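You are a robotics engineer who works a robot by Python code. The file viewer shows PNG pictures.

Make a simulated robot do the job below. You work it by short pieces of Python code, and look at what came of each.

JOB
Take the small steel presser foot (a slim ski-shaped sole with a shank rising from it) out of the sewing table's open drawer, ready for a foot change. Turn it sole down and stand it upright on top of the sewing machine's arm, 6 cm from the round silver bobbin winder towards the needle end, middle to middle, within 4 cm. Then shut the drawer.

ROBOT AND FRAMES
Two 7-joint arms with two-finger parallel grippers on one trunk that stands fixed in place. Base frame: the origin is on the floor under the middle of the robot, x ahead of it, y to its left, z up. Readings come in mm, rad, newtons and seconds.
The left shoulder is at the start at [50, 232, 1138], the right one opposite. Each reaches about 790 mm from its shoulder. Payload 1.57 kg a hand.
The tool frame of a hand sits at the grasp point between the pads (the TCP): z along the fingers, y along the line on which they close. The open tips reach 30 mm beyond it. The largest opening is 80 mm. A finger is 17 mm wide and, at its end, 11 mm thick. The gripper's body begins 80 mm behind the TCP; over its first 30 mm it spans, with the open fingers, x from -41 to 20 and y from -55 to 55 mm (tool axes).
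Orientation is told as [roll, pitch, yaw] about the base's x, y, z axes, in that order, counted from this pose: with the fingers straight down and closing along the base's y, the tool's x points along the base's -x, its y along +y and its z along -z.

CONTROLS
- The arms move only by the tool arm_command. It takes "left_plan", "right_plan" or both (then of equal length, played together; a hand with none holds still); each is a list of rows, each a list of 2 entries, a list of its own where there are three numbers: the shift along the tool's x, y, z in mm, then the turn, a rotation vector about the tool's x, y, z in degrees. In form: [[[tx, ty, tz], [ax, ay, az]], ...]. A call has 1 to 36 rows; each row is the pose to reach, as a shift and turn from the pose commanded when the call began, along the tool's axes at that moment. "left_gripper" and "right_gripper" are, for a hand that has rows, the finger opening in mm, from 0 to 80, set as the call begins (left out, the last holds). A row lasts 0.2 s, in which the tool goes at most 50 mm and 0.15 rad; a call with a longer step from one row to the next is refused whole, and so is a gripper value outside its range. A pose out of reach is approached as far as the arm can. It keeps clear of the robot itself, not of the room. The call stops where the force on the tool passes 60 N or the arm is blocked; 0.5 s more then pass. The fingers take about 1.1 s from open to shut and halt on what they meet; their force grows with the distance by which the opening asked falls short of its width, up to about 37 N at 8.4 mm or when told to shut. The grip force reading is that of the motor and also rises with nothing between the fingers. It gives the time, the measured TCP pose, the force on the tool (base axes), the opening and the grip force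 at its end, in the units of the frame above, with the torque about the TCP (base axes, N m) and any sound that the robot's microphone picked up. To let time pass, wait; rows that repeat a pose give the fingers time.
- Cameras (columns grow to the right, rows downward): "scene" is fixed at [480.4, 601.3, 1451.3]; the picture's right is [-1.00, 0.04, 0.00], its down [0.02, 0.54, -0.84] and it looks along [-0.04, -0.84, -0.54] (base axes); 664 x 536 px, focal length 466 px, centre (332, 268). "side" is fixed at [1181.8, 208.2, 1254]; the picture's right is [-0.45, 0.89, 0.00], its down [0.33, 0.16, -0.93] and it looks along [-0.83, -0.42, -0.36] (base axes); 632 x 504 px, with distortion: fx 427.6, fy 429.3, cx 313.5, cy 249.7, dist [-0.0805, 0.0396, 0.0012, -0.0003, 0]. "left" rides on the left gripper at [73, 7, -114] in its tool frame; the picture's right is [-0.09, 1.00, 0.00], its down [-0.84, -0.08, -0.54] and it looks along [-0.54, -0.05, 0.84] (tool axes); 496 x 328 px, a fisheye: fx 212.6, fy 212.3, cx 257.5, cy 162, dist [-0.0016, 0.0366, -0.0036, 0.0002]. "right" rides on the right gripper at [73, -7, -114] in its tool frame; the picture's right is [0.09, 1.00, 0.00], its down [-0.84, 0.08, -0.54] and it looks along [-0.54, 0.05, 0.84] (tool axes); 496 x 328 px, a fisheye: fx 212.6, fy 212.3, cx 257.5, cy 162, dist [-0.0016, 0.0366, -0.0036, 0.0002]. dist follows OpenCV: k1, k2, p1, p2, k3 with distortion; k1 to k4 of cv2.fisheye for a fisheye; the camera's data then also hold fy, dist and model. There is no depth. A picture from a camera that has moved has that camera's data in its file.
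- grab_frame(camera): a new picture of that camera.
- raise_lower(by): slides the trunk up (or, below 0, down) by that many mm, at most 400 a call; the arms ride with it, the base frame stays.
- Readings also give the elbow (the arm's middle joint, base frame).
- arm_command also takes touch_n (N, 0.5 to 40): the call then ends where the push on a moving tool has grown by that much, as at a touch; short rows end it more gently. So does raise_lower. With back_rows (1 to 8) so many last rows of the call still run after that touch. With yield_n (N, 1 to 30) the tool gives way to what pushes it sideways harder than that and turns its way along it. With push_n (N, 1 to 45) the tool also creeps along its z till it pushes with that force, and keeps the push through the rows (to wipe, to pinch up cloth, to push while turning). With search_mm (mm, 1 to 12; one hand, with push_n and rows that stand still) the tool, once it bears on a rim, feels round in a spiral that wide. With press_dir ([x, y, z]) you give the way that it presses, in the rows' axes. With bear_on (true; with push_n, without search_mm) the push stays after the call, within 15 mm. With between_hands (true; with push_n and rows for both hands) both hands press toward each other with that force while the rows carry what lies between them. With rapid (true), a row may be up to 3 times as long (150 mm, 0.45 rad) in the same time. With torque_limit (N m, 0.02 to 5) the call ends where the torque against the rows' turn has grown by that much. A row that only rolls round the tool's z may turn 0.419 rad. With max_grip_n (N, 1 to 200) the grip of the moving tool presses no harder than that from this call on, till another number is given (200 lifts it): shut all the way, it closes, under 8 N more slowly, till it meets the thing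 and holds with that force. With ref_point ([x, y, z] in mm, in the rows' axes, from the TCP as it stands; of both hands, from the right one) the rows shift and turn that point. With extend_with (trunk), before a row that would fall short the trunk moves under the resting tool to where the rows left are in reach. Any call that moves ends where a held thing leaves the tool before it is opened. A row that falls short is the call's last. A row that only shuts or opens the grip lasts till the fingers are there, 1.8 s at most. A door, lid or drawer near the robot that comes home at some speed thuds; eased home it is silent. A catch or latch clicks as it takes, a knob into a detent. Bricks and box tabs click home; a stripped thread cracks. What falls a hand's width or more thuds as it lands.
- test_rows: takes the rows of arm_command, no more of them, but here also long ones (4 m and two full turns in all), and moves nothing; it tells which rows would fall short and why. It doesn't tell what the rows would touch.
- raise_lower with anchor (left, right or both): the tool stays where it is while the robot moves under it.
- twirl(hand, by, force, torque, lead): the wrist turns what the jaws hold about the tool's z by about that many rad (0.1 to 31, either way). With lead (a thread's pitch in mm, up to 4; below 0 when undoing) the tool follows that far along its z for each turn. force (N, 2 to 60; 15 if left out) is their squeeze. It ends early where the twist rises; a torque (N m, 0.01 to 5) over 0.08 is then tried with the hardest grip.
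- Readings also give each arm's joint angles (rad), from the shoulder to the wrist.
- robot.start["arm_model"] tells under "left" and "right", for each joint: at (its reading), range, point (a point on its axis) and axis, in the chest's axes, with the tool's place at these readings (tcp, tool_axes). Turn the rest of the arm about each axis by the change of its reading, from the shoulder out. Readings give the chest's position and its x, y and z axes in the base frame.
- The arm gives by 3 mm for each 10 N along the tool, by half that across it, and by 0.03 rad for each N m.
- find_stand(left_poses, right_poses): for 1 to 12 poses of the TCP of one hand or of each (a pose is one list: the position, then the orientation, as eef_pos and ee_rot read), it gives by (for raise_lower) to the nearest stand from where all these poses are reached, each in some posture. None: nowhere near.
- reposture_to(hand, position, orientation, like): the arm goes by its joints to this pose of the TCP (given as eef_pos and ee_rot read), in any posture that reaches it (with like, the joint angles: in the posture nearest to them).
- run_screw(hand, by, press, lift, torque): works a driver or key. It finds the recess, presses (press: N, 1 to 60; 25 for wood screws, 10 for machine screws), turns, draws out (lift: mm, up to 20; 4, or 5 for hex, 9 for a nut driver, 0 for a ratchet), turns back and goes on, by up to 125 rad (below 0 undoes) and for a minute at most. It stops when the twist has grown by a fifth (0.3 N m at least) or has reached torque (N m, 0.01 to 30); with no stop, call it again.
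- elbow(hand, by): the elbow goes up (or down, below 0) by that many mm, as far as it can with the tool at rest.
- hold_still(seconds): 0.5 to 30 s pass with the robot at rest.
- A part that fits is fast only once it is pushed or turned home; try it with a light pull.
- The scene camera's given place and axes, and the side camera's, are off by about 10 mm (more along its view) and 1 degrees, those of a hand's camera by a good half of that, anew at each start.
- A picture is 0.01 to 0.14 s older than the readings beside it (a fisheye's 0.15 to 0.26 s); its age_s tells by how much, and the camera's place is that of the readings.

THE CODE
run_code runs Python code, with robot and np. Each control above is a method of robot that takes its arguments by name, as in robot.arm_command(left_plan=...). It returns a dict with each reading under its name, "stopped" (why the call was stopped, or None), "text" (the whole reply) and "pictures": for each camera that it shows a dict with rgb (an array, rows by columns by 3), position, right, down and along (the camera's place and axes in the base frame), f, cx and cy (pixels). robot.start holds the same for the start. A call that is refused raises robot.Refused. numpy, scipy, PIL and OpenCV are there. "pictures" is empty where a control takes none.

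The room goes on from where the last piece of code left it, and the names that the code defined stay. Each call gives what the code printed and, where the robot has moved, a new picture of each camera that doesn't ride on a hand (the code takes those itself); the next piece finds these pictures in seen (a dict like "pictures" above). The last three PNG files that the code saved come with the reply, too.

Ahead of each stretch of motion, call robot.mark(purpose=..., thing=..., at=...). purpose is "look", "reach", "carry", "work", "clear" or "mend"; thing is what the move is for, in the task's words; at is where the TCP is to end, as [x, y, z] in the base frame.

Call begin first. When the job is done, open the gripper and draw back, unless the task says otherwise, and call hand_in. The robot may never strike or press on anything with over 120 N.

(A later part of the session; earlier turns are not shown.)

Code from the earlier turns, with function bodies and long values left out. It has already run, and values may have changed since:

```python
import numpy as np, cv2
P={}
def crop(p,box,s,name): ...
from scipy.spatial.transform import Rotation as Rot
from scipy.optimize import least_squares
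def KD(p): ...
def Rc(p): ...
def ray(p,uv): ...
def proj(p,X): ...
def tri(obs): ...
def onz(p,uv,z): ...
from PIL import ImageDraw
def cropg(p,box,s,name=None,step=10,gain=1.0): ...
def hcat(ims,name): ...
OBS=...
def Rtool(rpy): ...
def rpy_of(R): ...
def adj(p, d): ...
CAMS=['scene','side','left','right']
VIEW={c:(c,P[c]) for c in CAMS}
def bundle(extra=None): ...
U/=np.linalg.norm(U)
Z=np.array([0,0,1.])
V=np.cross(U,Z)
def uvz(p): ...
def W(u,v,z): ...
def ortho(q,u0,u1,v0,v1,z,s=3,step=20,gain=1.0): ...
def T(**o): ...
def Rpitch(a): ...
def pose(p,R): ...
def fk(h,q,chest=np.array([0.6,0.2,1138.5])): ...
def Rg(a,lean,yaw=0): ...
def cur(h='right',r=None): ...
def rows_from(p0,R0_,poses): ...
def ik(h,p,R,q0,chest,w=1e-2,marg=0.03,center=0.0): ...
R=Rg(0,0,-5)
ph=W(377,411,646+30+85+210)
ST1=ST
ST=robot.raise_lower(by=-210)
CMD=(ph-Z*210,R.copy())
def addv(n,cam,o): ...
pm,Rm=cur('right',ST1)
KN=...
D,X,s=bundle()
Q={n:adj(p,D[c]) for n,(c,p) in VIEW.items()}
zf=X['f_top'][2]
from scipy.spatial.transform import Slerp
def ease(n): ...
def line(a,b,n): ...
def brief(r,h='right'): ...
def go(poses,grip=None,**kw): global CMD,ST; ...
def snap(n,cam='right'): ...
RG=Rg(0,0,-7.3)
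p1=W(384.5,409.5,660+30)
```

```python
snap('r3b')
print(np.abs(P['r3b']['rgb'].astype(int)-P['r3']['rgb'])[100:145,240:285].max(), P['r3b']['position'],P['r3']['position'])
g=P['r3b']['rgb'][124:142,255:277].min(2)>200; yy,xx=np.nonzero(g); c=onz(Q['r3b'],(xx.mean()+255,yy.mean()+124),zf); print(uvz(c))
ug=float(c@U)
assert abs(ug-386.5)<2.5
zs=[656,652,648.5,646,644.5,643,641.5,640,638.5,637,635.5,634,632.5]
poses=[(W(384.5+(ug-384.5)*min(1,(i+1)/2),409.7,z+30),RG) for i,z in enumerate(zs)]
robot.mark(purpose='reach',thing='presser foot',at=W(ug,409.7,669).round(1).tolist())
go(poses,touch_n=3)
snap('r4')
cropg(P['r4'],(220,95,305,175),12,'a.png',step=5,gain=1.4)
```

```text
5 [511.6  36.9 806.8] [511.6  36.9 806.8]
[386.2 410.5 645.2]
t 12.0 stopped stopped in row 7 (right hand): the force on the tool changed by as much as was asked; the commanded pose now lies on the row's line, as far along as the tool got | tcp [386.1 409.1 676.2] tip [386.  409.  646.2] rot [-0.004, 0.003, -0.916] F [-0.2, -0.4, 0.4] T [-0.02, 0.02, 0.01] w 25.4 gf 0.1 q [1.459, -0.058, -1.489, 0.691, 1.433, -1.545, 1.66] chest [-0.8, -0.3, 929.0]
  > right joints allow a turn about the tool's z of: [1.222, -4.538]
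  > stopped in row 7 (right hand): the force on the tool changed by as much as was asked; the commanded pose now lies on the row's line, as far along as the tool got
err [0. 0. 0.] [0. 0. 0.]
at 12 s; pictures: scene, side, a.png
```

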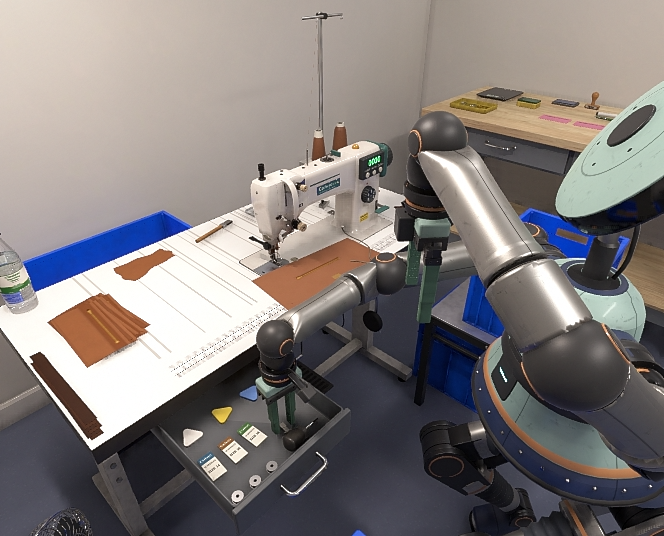

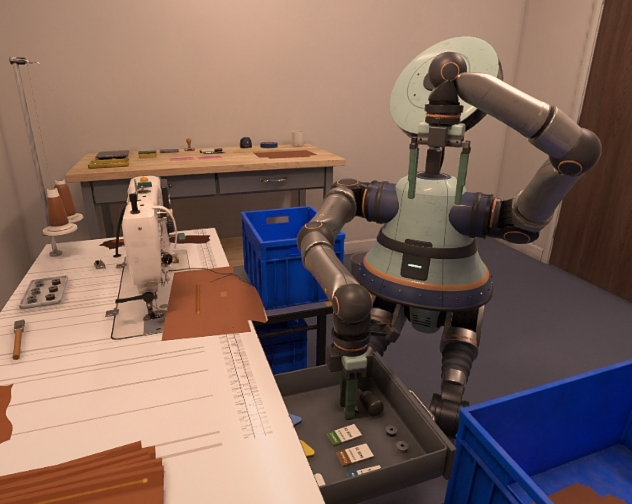

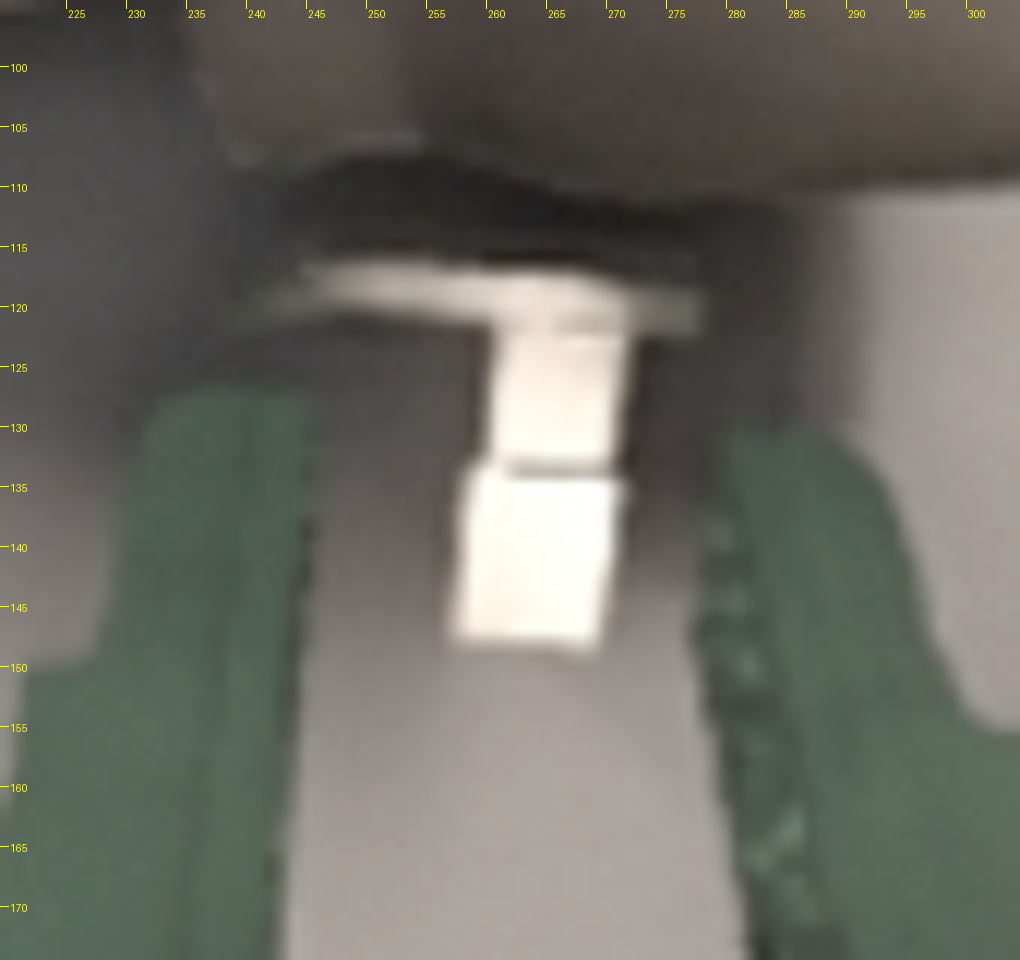

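```python
S4=dict(seen);ST4=ST
pm,Rm=cur()
ims=[]
for c,box in (('scene',(255,395,310,450)),('side',(325,380,380,435))):
    im=cropg(S4[c],box,15,gain=1.6,step=5);d=ImageDraw.Draw(im)
    for sy in(-1,1):
        pts=proj(Q[c],[pm+Rm@[sx*8.5,sy*yy,30] for sx,yy in((-1,12.7),(1,12.7),(1,23.7),(-1,23.7),(-1,12.7))])
        d.line([tuple((p-box[:2]+.5)*15) for p in pts],fill=(255,0,0))
    ims.append(im)
hcat(ims,'a.png')
cropg(P['r4'],(160,50,440,230),5,'b.png',gain=1.4)
```

```text
at 12 s; pictures: a.png, b.png
```

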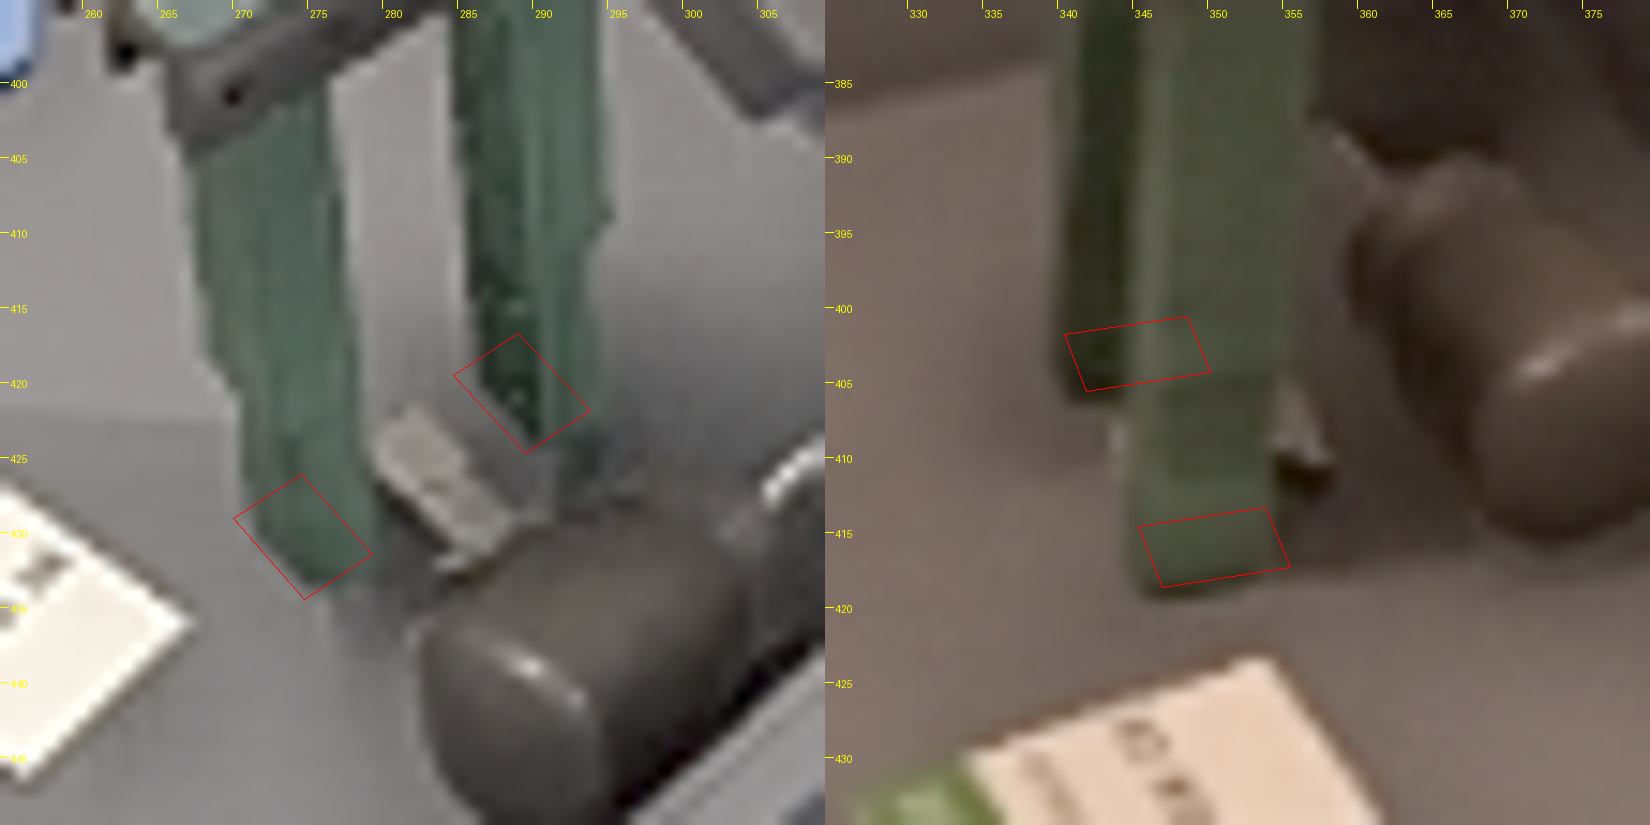

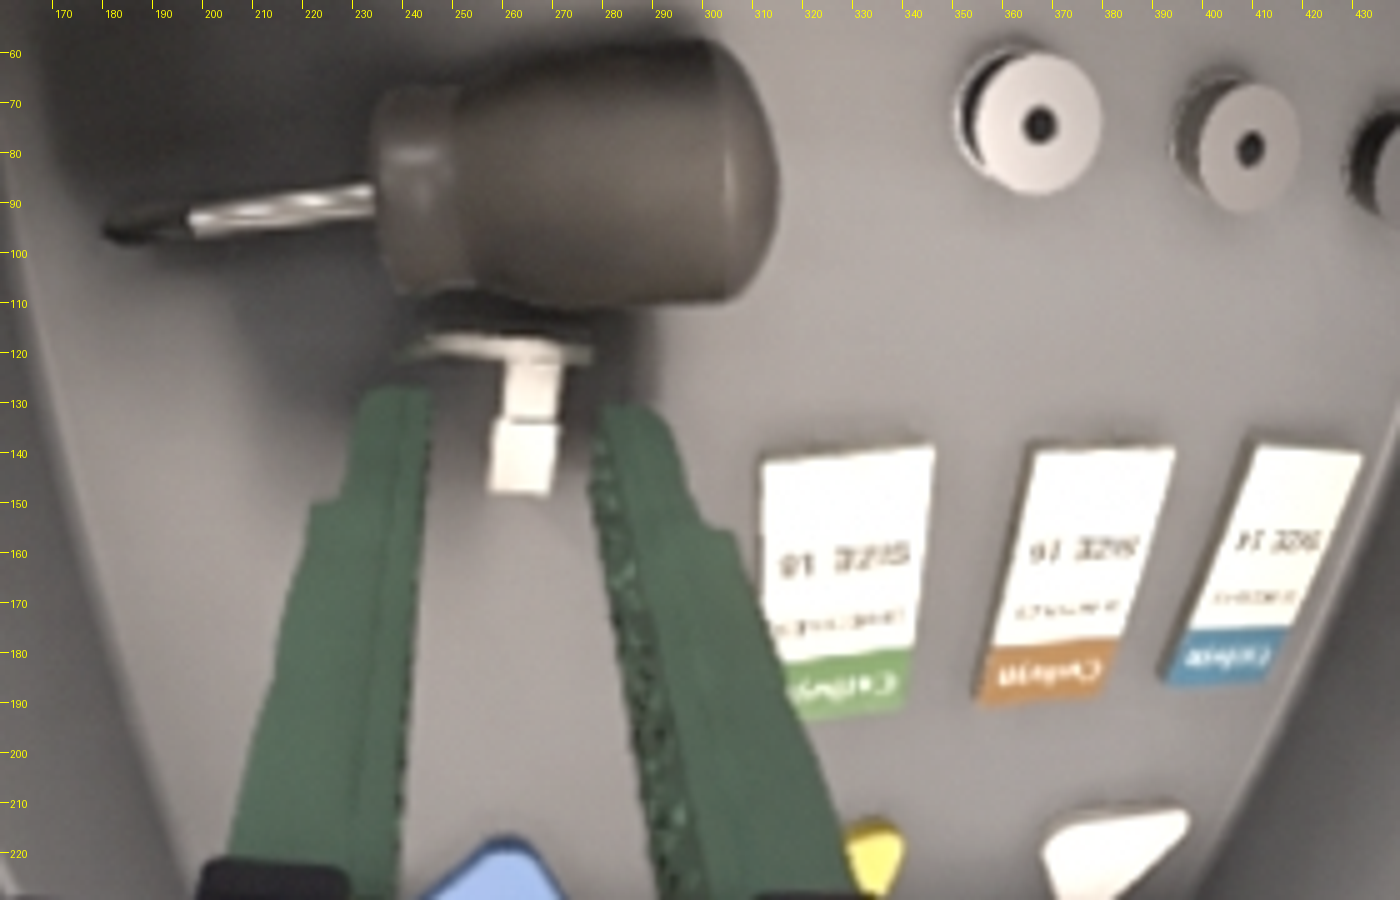

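```python
addv('r4','right',dict(bob1=(367.5,74.5),bob2=(409.5,79.1),g1=(311.9,142.1),g2=(346.5,138.3),b1=(366.3,139.7),b2=(394.7,138.9),u1=(410.9,138.3),u2=(432.3,140.3),g4=(339.9,191.1),b3=(355.3,190.3),b4=(379.7,187.9),sdtip=(179.9,95.5)))
KN2=[('scene',pm+Rm@[8,-12.7,30],(290.3,424.3)),('scene',pm+Rm@[7,22,30],(275.7,433.6)),('side',pm+Rm@[0,23,30],(350,419)),('side',pm+Rm@[-8,-12.7,30],(341.3,406.4))]
KN+=KN2
def bundle2():
    names=list(OBS); X0=np.array([X[k] if k in X else tri([(adj(VIEW[c][1],D[VIEW[c][0]]),uv) for c,uv in OBS[k].items()])[0] for k in names])
    hv=[n for n,(c,p) in VIEW.items() if c in('left','right')]; nv=24+6*len(hv); sc=np.array([1,1,1,.001,.001,.001])
    def unpack(v):
        Dd={c:v[6*i:6*i+6]*sc for i,c in enumerate(CAMS)}; E={n:v[24+6*i:30+6*i]*sc for i,n in enumerate(hv)}
        Qq={n:adj(p,Dd[c]+E.get(n,0)) for n,(c,p) in VIEW.items()}; return Dd,E,Qq,v[nv:].reshape(-1,3)
    def res(v):
        Dd,E,Qq,Xx=unpack(v); r=[]
        for n in Qq:
            idx=[i for i,k in enumerate(names) if n in OBS[k]]
            if idx: r.append(((proj(Qq[n],Xx[idx])-[OBS[names[i]][n] for i in idx])/0.35).ravel())
        Q0={c:adj(P[c],Dd[c]) for c in CAMS}
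        for c,Xk,uv in KN: r.append((proj(Q0[c],Xk)[0]-uv)/0.7)
        for c in CAMS: r.append(Dd[c]/((1 if c in('scene','side') else .55)*np.array([7,7,12,.012,.012,.012])))
        for n in E: r.append(E[n]/[.7,.7,.7,.003,.003,.003])
        XX=dict(zip(names,Xx))
        for grp in (['g1','g2','g3','g4','b1','b2','b3','b4','u1','u2'],['bob1','bob2','bob3'],['panR','panL'],['hR','hL'],['h1','h2'],['h3','h4']):
            z=np.array([XX[g][2] for g in grp]); r.append((z-z.mean())/0.2)
        return np.concatenate(r)
    s=least_squares(res,np.r_[np.concatenate([D[c]/sc for c in CAMS]),np.zeros(nv-24),X0.ravel()],loss='soft_l1',f_scale=2,max_nfev=25)
    Dd,E,Qq,Xx=unpack(s.x); return Dd,E,Qq,dict(zip(names,Xx))
D,E,Qq,X=bundle2();Q.update(Qq)
for c in CAMS: print(c,D[c][:3].round(1),np.degrees(D[c][3:]).round(2))
for c in E: print(c,E[c][:3].round(1),np.degrees(E[c][3:]).round(2))
for c,Xk,uv in KN: print(c,(proj(adj(P[c],D[c]),Xk)[0]-uv).round(1),end=' ')
print()
for k in ['bob1','g1','sdtip','panR','cblue','cyel','f_top','f_heel','f_toe','winder','h1','h2','tape']: print(k,uvz(X[k]),[(proj(Q[c],X[k])[0]-uv).round(1).tolist() for c,uv in OBS[k].items()])
# bobbin's lower flange gives the floor
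box=(345,50,425,100);im=cropg(P['r4'],box,16,gain=1.3,step=5);d=ImageDraw.Draw(im)
t=np.linspace(0,2*np.pi,50)
for b in('bob1','bob2'):
    for dz,col in((0,(255,0,0)),(-9,(0,255,0))):
        pts=proj(Q['r4'],X[b]+np.c_[10.4*np.cos(t),10.4*np.sin(t),dz+0*t]); d.line([tuple((p-box[:2]+.5)*16) for p in pts],fill=col)
im.save('a.png')
```

```text
scene [-7.9  8.4  2.5] [-0.59 -0.09 -0.24]
side [-2.2 12.4  5. ] [-0.13  0.96 -0.14]
left [-0.3 -2.   0.9] [-0.3  -0.18 -0.08]
right [-6.4  0.9 -7.1] [-0.51  0.26  0.54]
left [ 0.   0.1 -0.8] [-0.06 -0.04 -0.07]
right [-0.2  0.2 -0.4] [0.02 0.01 0.01]
r2 [ 0.7  0.4 -0.2] [-0.26  0.11  0.04]
r1 [ 0.3 -0.5  0.3] [0.2  0.07 0.12]
r4 [ 0.3 -0.3 -0.1] [-0.03  0.11 -0.12]
scene [-0.1  0.1] scene [0.  0.2] scene [ 0.2 -0.7] scene [ 0.3 -0.9] side [-0.2 -0.8] side [-0.2 -0.5] side [0.2 0.2] side [-0.1 -0. ] left [ 0.5 -0.7] left [ 1.  -0.1] left [-0.9 -0.3] left [-0.6  1.2] right [ 0.3 -0.9] right [-0.   0.3] right [-0.7 -0.1] right [-0.9  0.8] scene [-0.8 -0.1] scene [-0.4 -0. ] scene [0.1 0. ] scene [-0.3  1.1] scene [-0.1  0.7] side [ 0.8 -0.2] side [0.6 0.1] 
bob1 [462.6 355.6 652.2] [[0.0, 0.1], [-0.3, 0.1], [0.2, 0.3], [0.3, 0.1], [-0.1, 0.1], [-0.0, -0.1]]
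g1 [424.2 412.8 649. ] [[-0.3, 0.1], [-0.1, -0.0], [-0.2, 0.0], [-0.4, -0.2], [-0.2, 0.0], [0.6, 0.1], [-0.0, -0.2]]
sdtip [326.2 368.5 652.1] [[-0.1, -0.2], [0.2, -0.2], [-0.2, -0.3], [-0.6, -1.1], [0.1, -0.3], [0.3, 0.1], [0.1, 0.2]]
panR [297.2 310.7 702. ] [[-0.3, 0.5], [-0.1, -0.2], [-0.2, -0.4], [-0.1, -0.1]]
cblue [377.6 524.1 649.8] [[-0.0, 0.2], [-0.2, -0.1], [-0.2, -0.2], [-0.0, 0.5], [0.1, -0.7]]
cyel [452.5 524.7 649.1] [[0.2, 0.1], [0.3, 0.2], [-0.1, 0.2]]
f_top [384.8 417.  648.9] [[0.0, -0.0], [0.1, 0.1], [0.1, -0.2], [0.3, -0.4], [-0.0, 0.3]]
f_heel [396.5 393.1 650. ] [[0.4, 0.3], [-0.3, -0.1], [0.2, 0.1]]
f_toe [368.4 392.2 649.7] [[0.1, -0.7], [-0.4, 0.2], [0.2, -0.3]]
winder [-113.7  753.2  991.2] [[0.2, -0.2], [-0.2, 0.1], [0.3, -0.1], [-0.0, 0.1]]
h1 [-64.7 749.8 990.5] [[-0.1, 0.0], [0.1, 0.0], [-0.1, 0.0], [-0.1, 0.0]]
h2 [-29.8 760.1 990.5] [[-0.0, -0.2], [0.0, 0.1], [0.1, 0.1], [-0.1, -0.2]]
tape [ 22.3 591.4 751.9] [[-0.2, -0.1], [0.1, 0.0], [0.0, -0.3]]
at 12 s; pictures: a.png
```

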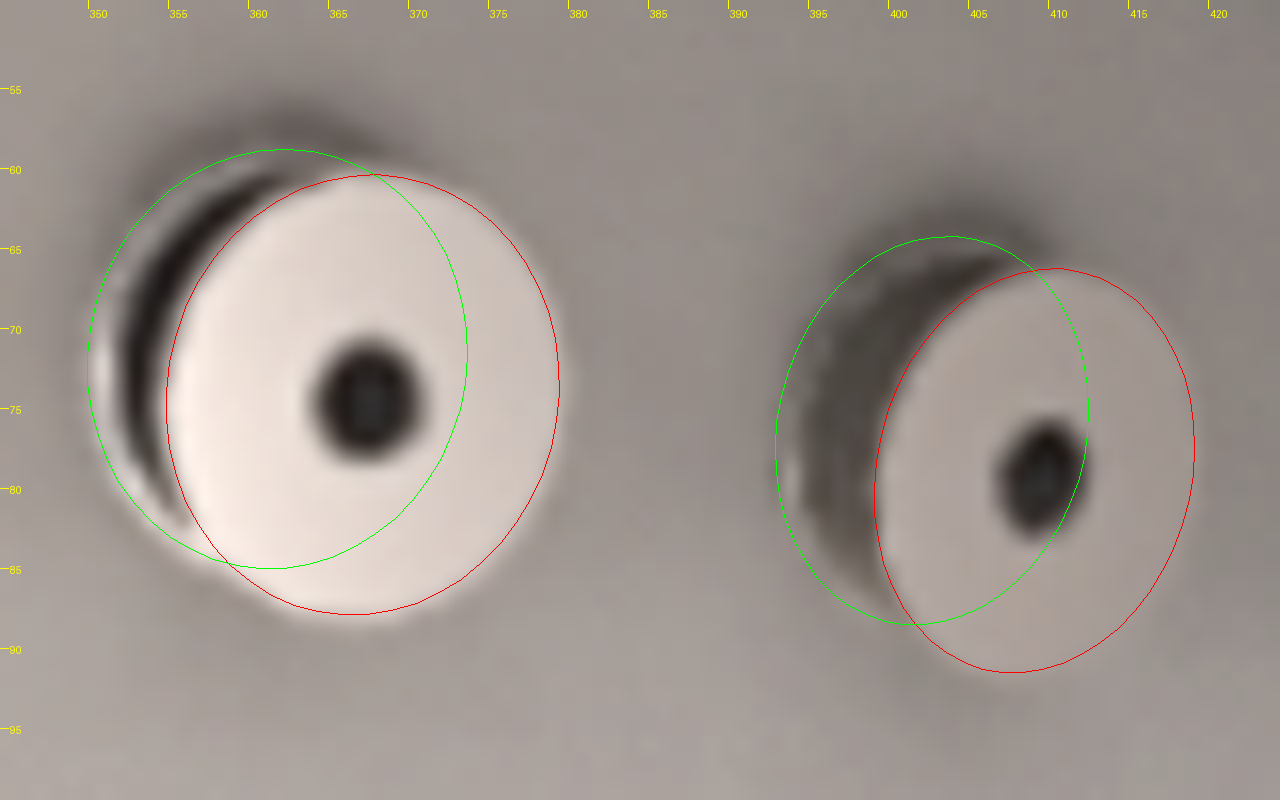

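```python
CMD=(cur()[0],RG)
pgz=CMD[0]+RG[:,1]*1.5
robot.mark(purpose='reach',thing='presser foot',at=pgz.round(1).tolist())
go([(pgz,RG)]*3,grip=0,max_grip_n=14)
snap('r5');ST5=ST
cropg(P['r5'],(220,95,305,175),12,'a.png',step=5,gain=1.5)
```

```text
t 13.1 stopped None | tcp [388.1 409.1 676.5] tip [388.1 409.2 646.5] rot [0.002, -0.002, -0.912] F [0.2, 0.0, 0.0] T [0.0, 0.02, -0.05] w 10.9 gf 0.0 q [1.459, -0.066, -1.487, 0.682, 1.429, -1.541, 1.658] chest [-0.8, -0.3, 929.0]
  > right joints allow a turn about the tool's z of: [1.396, -4.538]
err [0.2 0.5 0.3] [-0.02 -0.16  0.07]
at 13 s; pictures: scene, side, a.png
```

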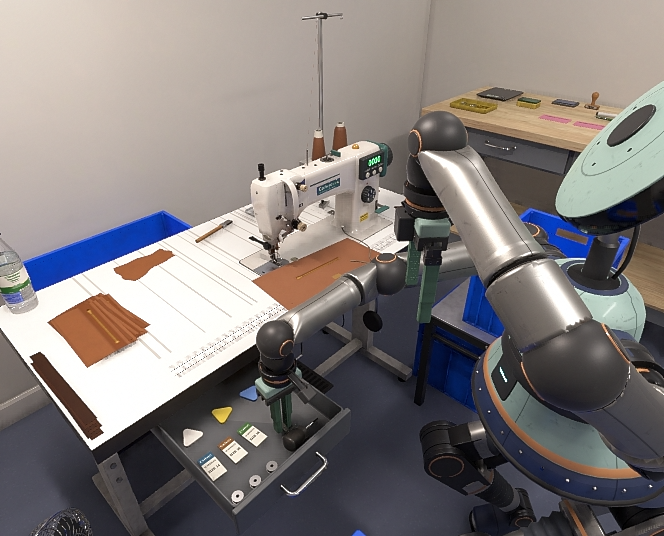

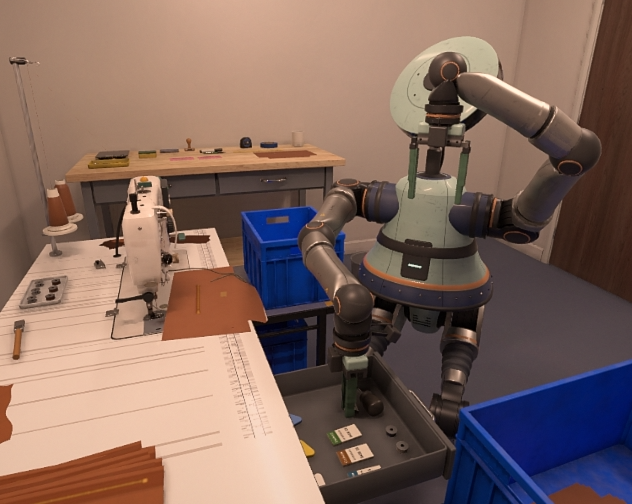

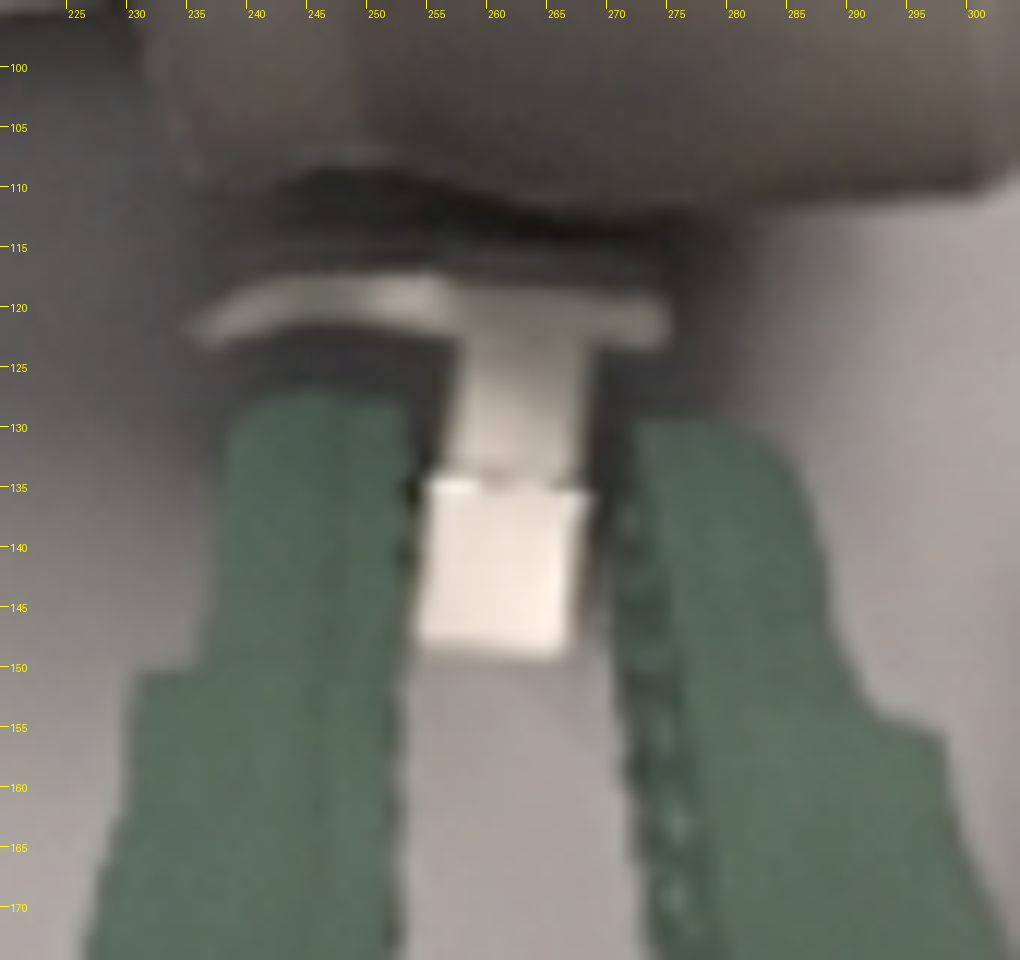

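```python
r=robot.grab_frame(camera='right');print(r['text'])
snap('r5')
cropg(P['r5'],(220,95,305,175),12,'a.png',step=5,gain=1.5)
```

```text
taken
at 13 s; pictures: a.png
```

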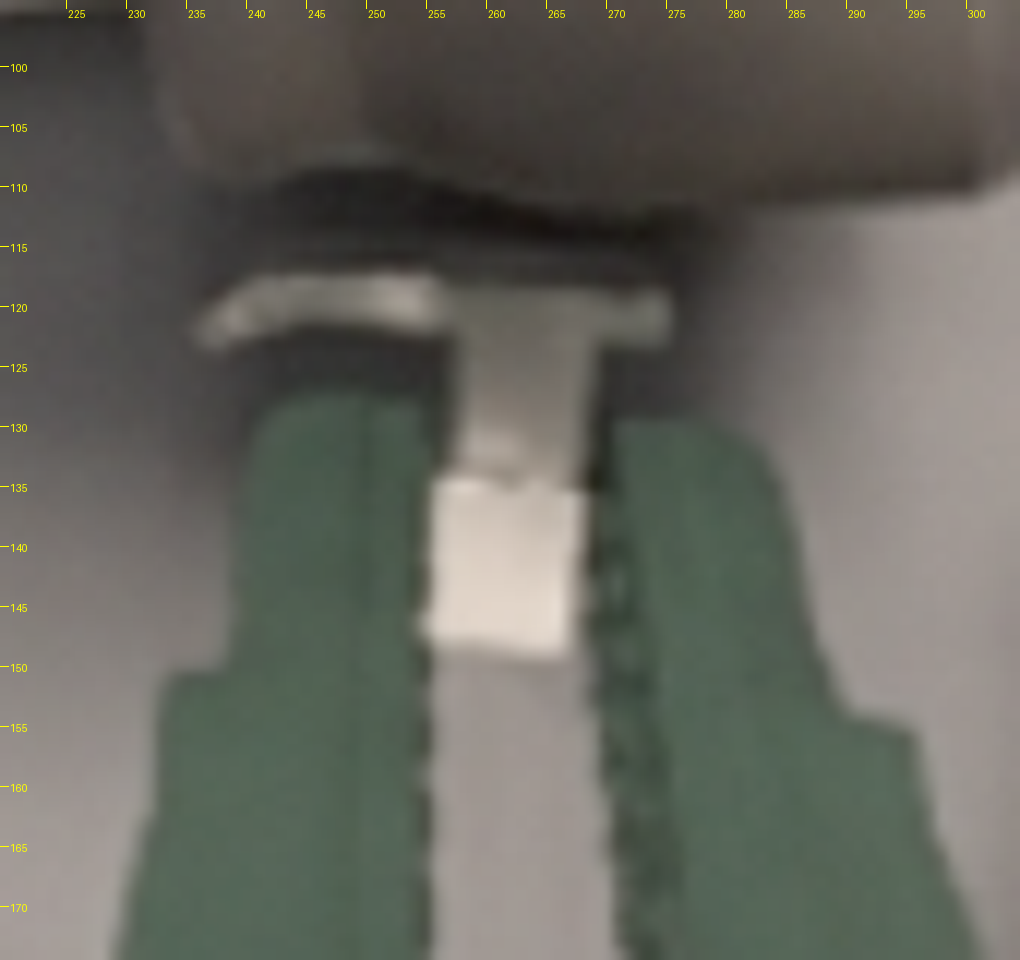

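```python
p0=CMD[0]
poses=[(p0+Z*z+U*u+V*v,RG) for z,u,v in((0.3,0,0),(2,0,0),(8,0,0.5),(22,-1,1),(42,-4,2),(64,-10,4),(84,-19,6),(98,-28,8))]
robot.mark(purpose='carry',thing='presser foot',at=poses[-1][0].round(1).tolist())
go(poses)
snap('r6');snap('l6','left');ST6=ST
cropg(P['r6'],(220,95,305,175),12,'a.png',step=5,gain=1.2)
pm,Rm=cur();c=proj(Q['l6'],pm+30*Rm[:,2])[0].astype(int);print(c)
cropg(P['l6'],(c[0]-30,c[1]-30,c[0]+30,c[1]+30),12,'b.png')
```

```text
t 15.3 stopped None | tcp [359.8 419.9 775.4] tip [359.9 420.  745.4] rot [0.004, -0.004, -0.912] F [0.3, 0.1, 0.0] T [0.01, -0.02, 0.0] w 9.5 gf 12.6 q [1.599, 0.08, -1.384, 0.913, 1.473, -1.735, 1.74] chest [-0.8, -0.3, 929.0]
  > right joints allow a turn about the tool's z of: [1.222, -4.712]
err [ 2.  -1.7  1.2] [-0.04 -0.32  0.07]
[222 168]
at 15 s; pictures: scene, side, a.png, b.png
```

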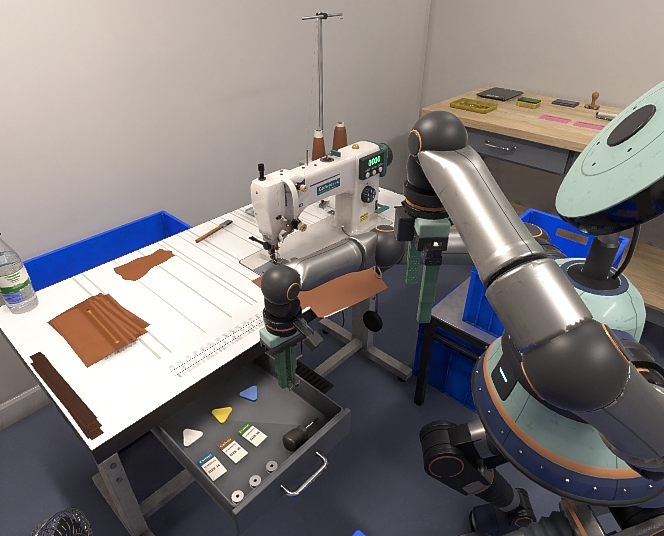

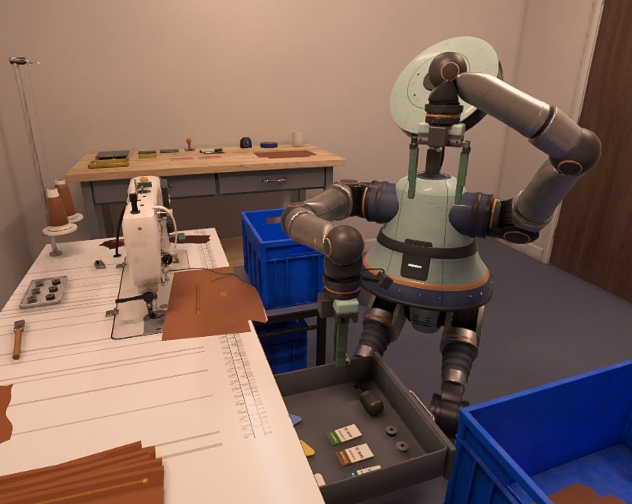

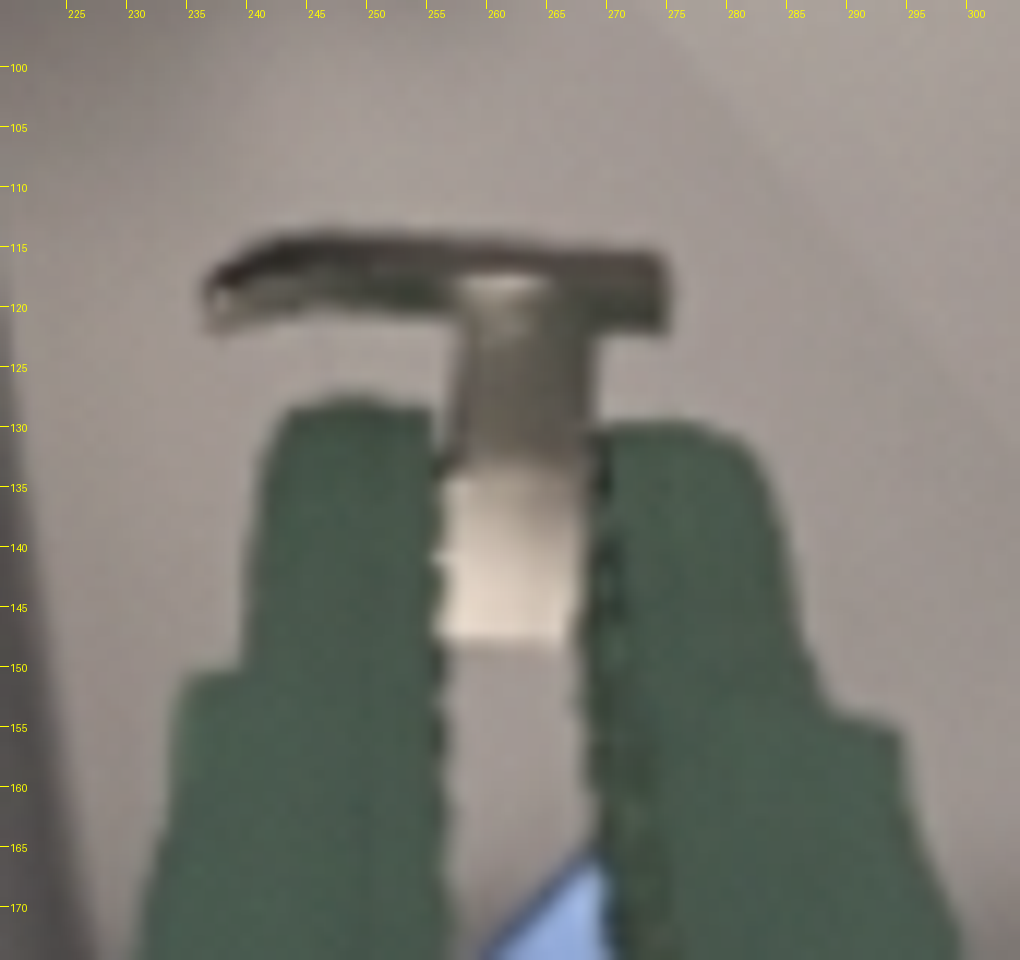

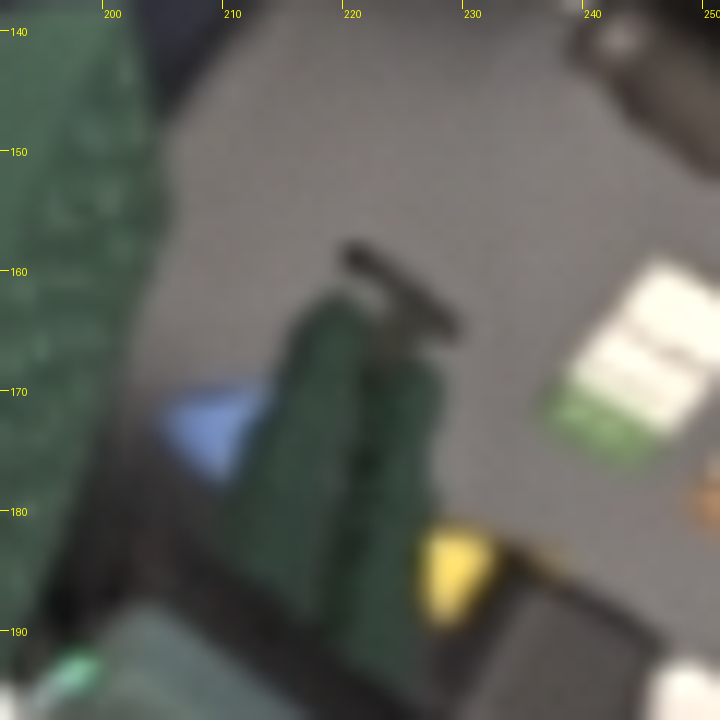

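```python
def bez(Pn,t):
    Pn=[np.array(p,float) for p in Pn]
    while len(Pn)>1: Pn=[a+(b-a)*t for a,b in zip(Pn,Pn[1:])]
    return Pn[0]
RP=Rpitch(90.5)
tip0=CMD[0]+30*CMD[1][:,2]
ctrl=[tip0,W(270,450,900),W(-40,560,1055),W(-49,742,1036)]
sl=Slerp([0,1],Rot.from_matrix([CMD[1],RP]))
poses=[]
for t in ease(22):
    Rr=sl(min(1,t*1.05)).as_matrix(); tp=bez(ctrl,t); poses.append((tp-30*Rr[:,2],Rr))
pp_=[CMD]+poses
print([int(np.linalg.norm(a[0]-b[0])) for a,b in zip(pp_,pp_[1:])])
print([uvz(p+30*R[:,2]).round().tolist() for p,R in poses])
t=robot.test_rows(right_plan=rows_from(*CMD,poses))['text'];print(t)
if 'every row' in t:
    robot.mark(purpose='carry',thing='presser foot',at=poses[-1][0].round(1).tolist())
    go(poses)
```

```text
[14, 17, 21, 24, 28, 31, 34, 36, 38, 38, 38, 38, 36, 34, 32, 29, 27, 24, 21, 19, 16, 14]
[[352.0, 420.0, 756.0], [342.0, 424.0, 771.0], [329.0, 428.0, 788.0], [313.0, 435.0, 807.0], [293.0, 442.0, 827.0], [270.0, 452.0, 848.0], [245.0, 463.0, 870.0], [216.0, 475.0, 893.0], [187.0, 490.0, 915.0], [156.0, 506.0, 936.0], [125.0, 524.0, 956.0], [95.0, 543.0, 974.0], [66.0, 563.0, 990.0], [40.0, 585.0, 1004.0], [17.0, 607.0, 1015.0], [-2.0, 629.0, 1024.0], [-18.0, 651.0, 1030.0], [-30.0, 672.0, 1035.0], [-39.0, 693.0, 1037.0], [-45.0, 712.0, 1038.0], [-48.0, 728.0, 1037.0], [-49.0, 742.0, 1036.0]]
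every row is in reach
t 20.0 stopped None | tcp [ -49.8  712.9 1035.5] tip [ -49.7  742.9 1035.8] rot [-2.861, -1.562, 2.079] F [0.3, -0.7, -0.4] T [-0.04, -0.01, -0.01] w 9.5 gf 12.4 q [2.478, 1.496, -2.131, 2.07, 0.269, -1.375, 1.292] chest [-0.8, -0.3, 928.9]
  > right joints allow a turn about the tool's z of: [1.745, -4.363]
err [ 0.1 -1.2 -0.2] [-0.09  0.11  0.21]
at 20 s; pictures: scene, side
```

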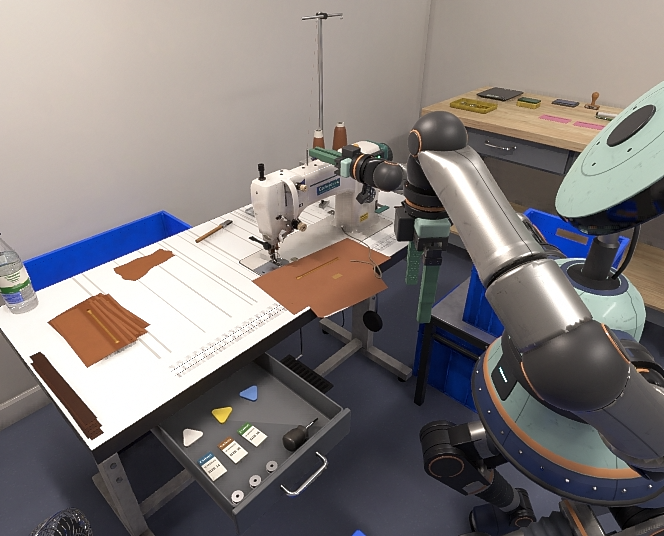

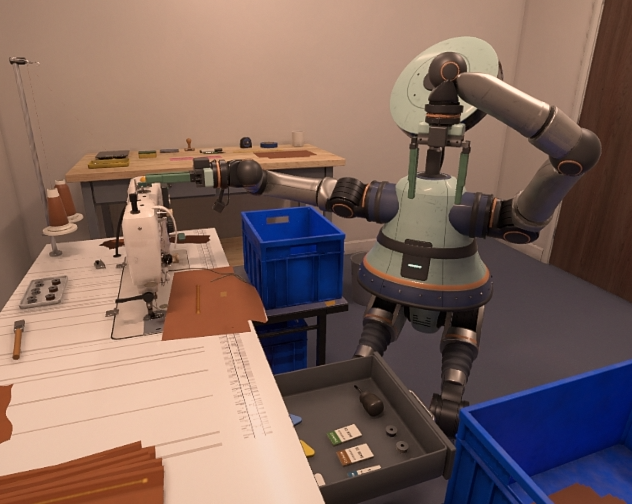

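```python
def avg(cam,n=6):
    ps=[robot.grab_frame(camera=cam)['pictures'][cam] for i in range(n)]
    p=dict(ps[-1]);p['rgb']=np.mean([x['rgb'] for x in ps],0).round().astype(np.uint8);return p
S7={c:avg(c) for c in('scene','side')};ST7=ST
snap('r7');snap('l7','left')
pm,Rm=cur()
ims=[]
for c,box in (('scene',(292,135,347,185)),('side',(120,165,175,215))):
    im=cropg(S7[c],box,15,step=5);d=ImageDraw.Draw(im)
    pts=proj(Q[c],[pm+Rm@[sx*8.5,yy,30] for sx,yy in((-1,-15),(1,-15),(1,15),(-1,15),(-1,-15))])
    d.line([tuple((p-box[:2]+.5)*15) for p in pts],fill=(255,0,0))
    pts=proj(Q[c],[W(u,v,990.5) for u,v in((-40,737),(-40,744),(-69,744),(-69,737),(-40,737))])
    d.line([tuple((p-box[:2]+.5)*15) for p in pts],fill=(0,0,255))
    ims.append(im)
hcat(ims,'a.png')
hcat([cropg(P['r7'],(150,30,370,200),5),cropg(P['r7'],(225,100,300,165),10,step=5)],'b.png')
c=proj(Q['l7'],pm+30*Rm[:,2])[0].astype(int);print(c)
cropg(P['l7'],(0,150,130,328),5,'c.png')
```

```text
[  3 229]
at 20 s; pictures: a.png, b.png, c.png
```

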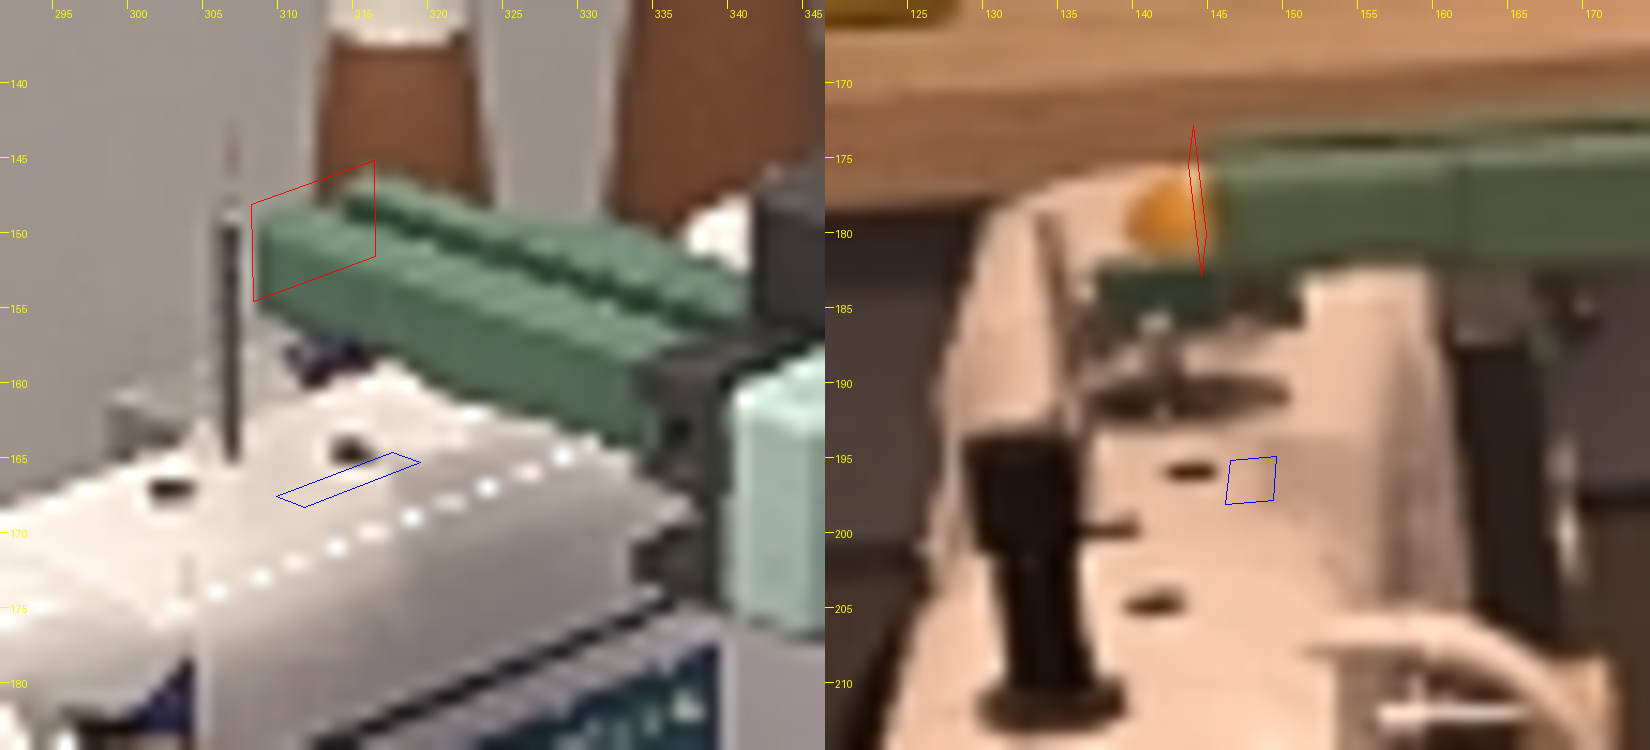

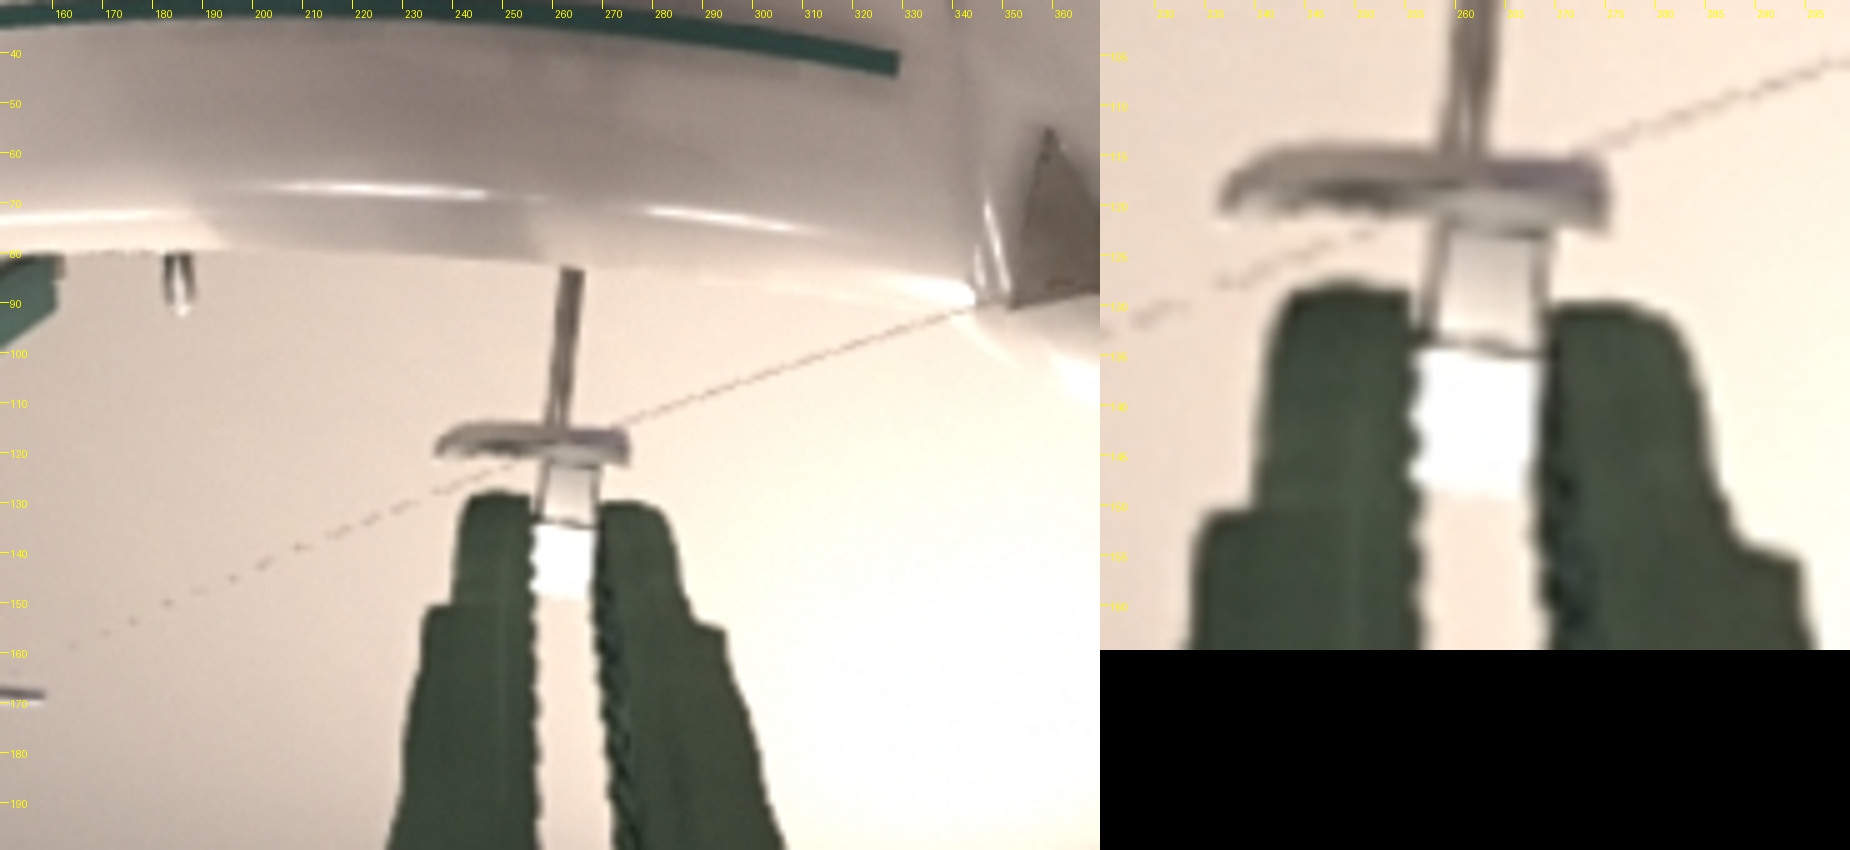

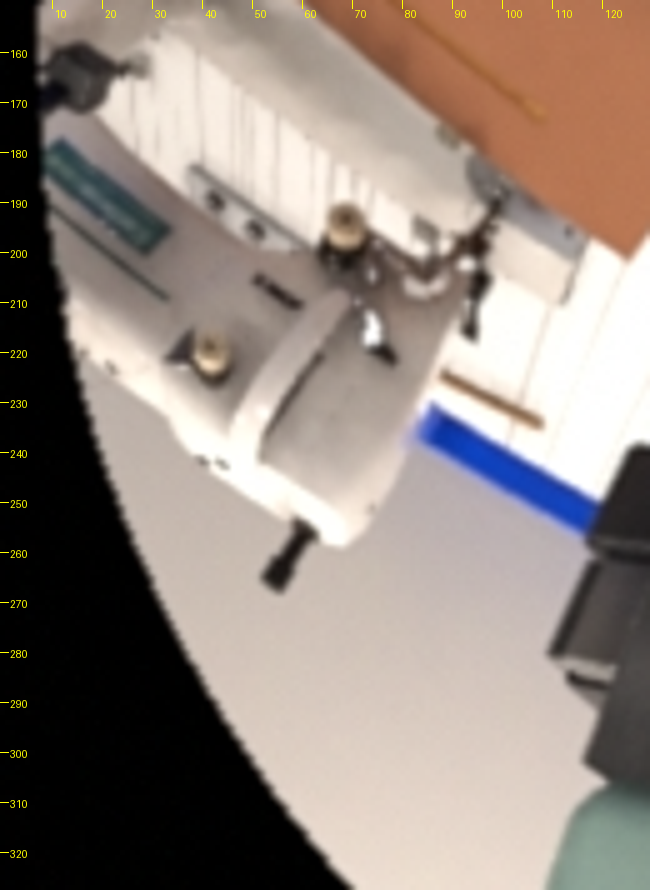

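```python
zs=[1032,1027.5,1023,1019.5,1017,1015.5,1014.5,1013.5,1012.5,1011.5,1010.5,1009.5,1008.5,1007.5,1006.5,1005.5,1004.5]
poses=[(W(-49,742+2.5*min(1,(i+1)/3),z)-30*RP[:,2],RP) for i,z in enumerate(zs)]
robot.mark(purpose='carry',thing='presser foot',at=(W(-49,744.5,1011)-30*RP[:,2]).round(1).tolist())
go(poses,touch_n=3)
CMD=(np.r_[poses[-1][0][:2],cur()[0][2]],RP)
S8={c:avg(c,4) for c in('scene','side')};snap('r8')
hcat([cropg(S8['scene'],(292,135,347,185),15,step=5),cropg(S8['side'],(120,165,175,215),15,step=5)],'a.png')
hcat([cropg(P['r8'],(150,30,370,200),5),cropg(P['r8'],(225,100,300,165),10,step=5)],'b.png')
```

```text
t 23.5 stopped stopped in row 15 (right hand): the force on the tool changed by as much as was asked; the commanded pose now lies on the row's line, as far along as the tool got | tcp [ -49.4  716.  1009.4] tip [ -49.5  746.  1009.8] rot [-3.107, -1.557, 2.321] F [0.4, 0.2, 1.4] T [-0.01, 0.0, 0.02] w 9.5 gf 12.2 q [2.417, 1.525, -2.152, 2.086, 0.197, -1.354, 1.354] chest [-0.8, -0.2, 928.8]
  > right joints allow a turn about the tool's z of: [1.571, -4.363]
  > stopped in row 15 (right hand): the force on the tool changed by as much as was asked; the commanded pose now lies on the row's line, as far along as the tool got
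err [0. 0. 0.] [0. 0. 0.]
at 23 s; pictures: scene, side, a.png, b.png
```

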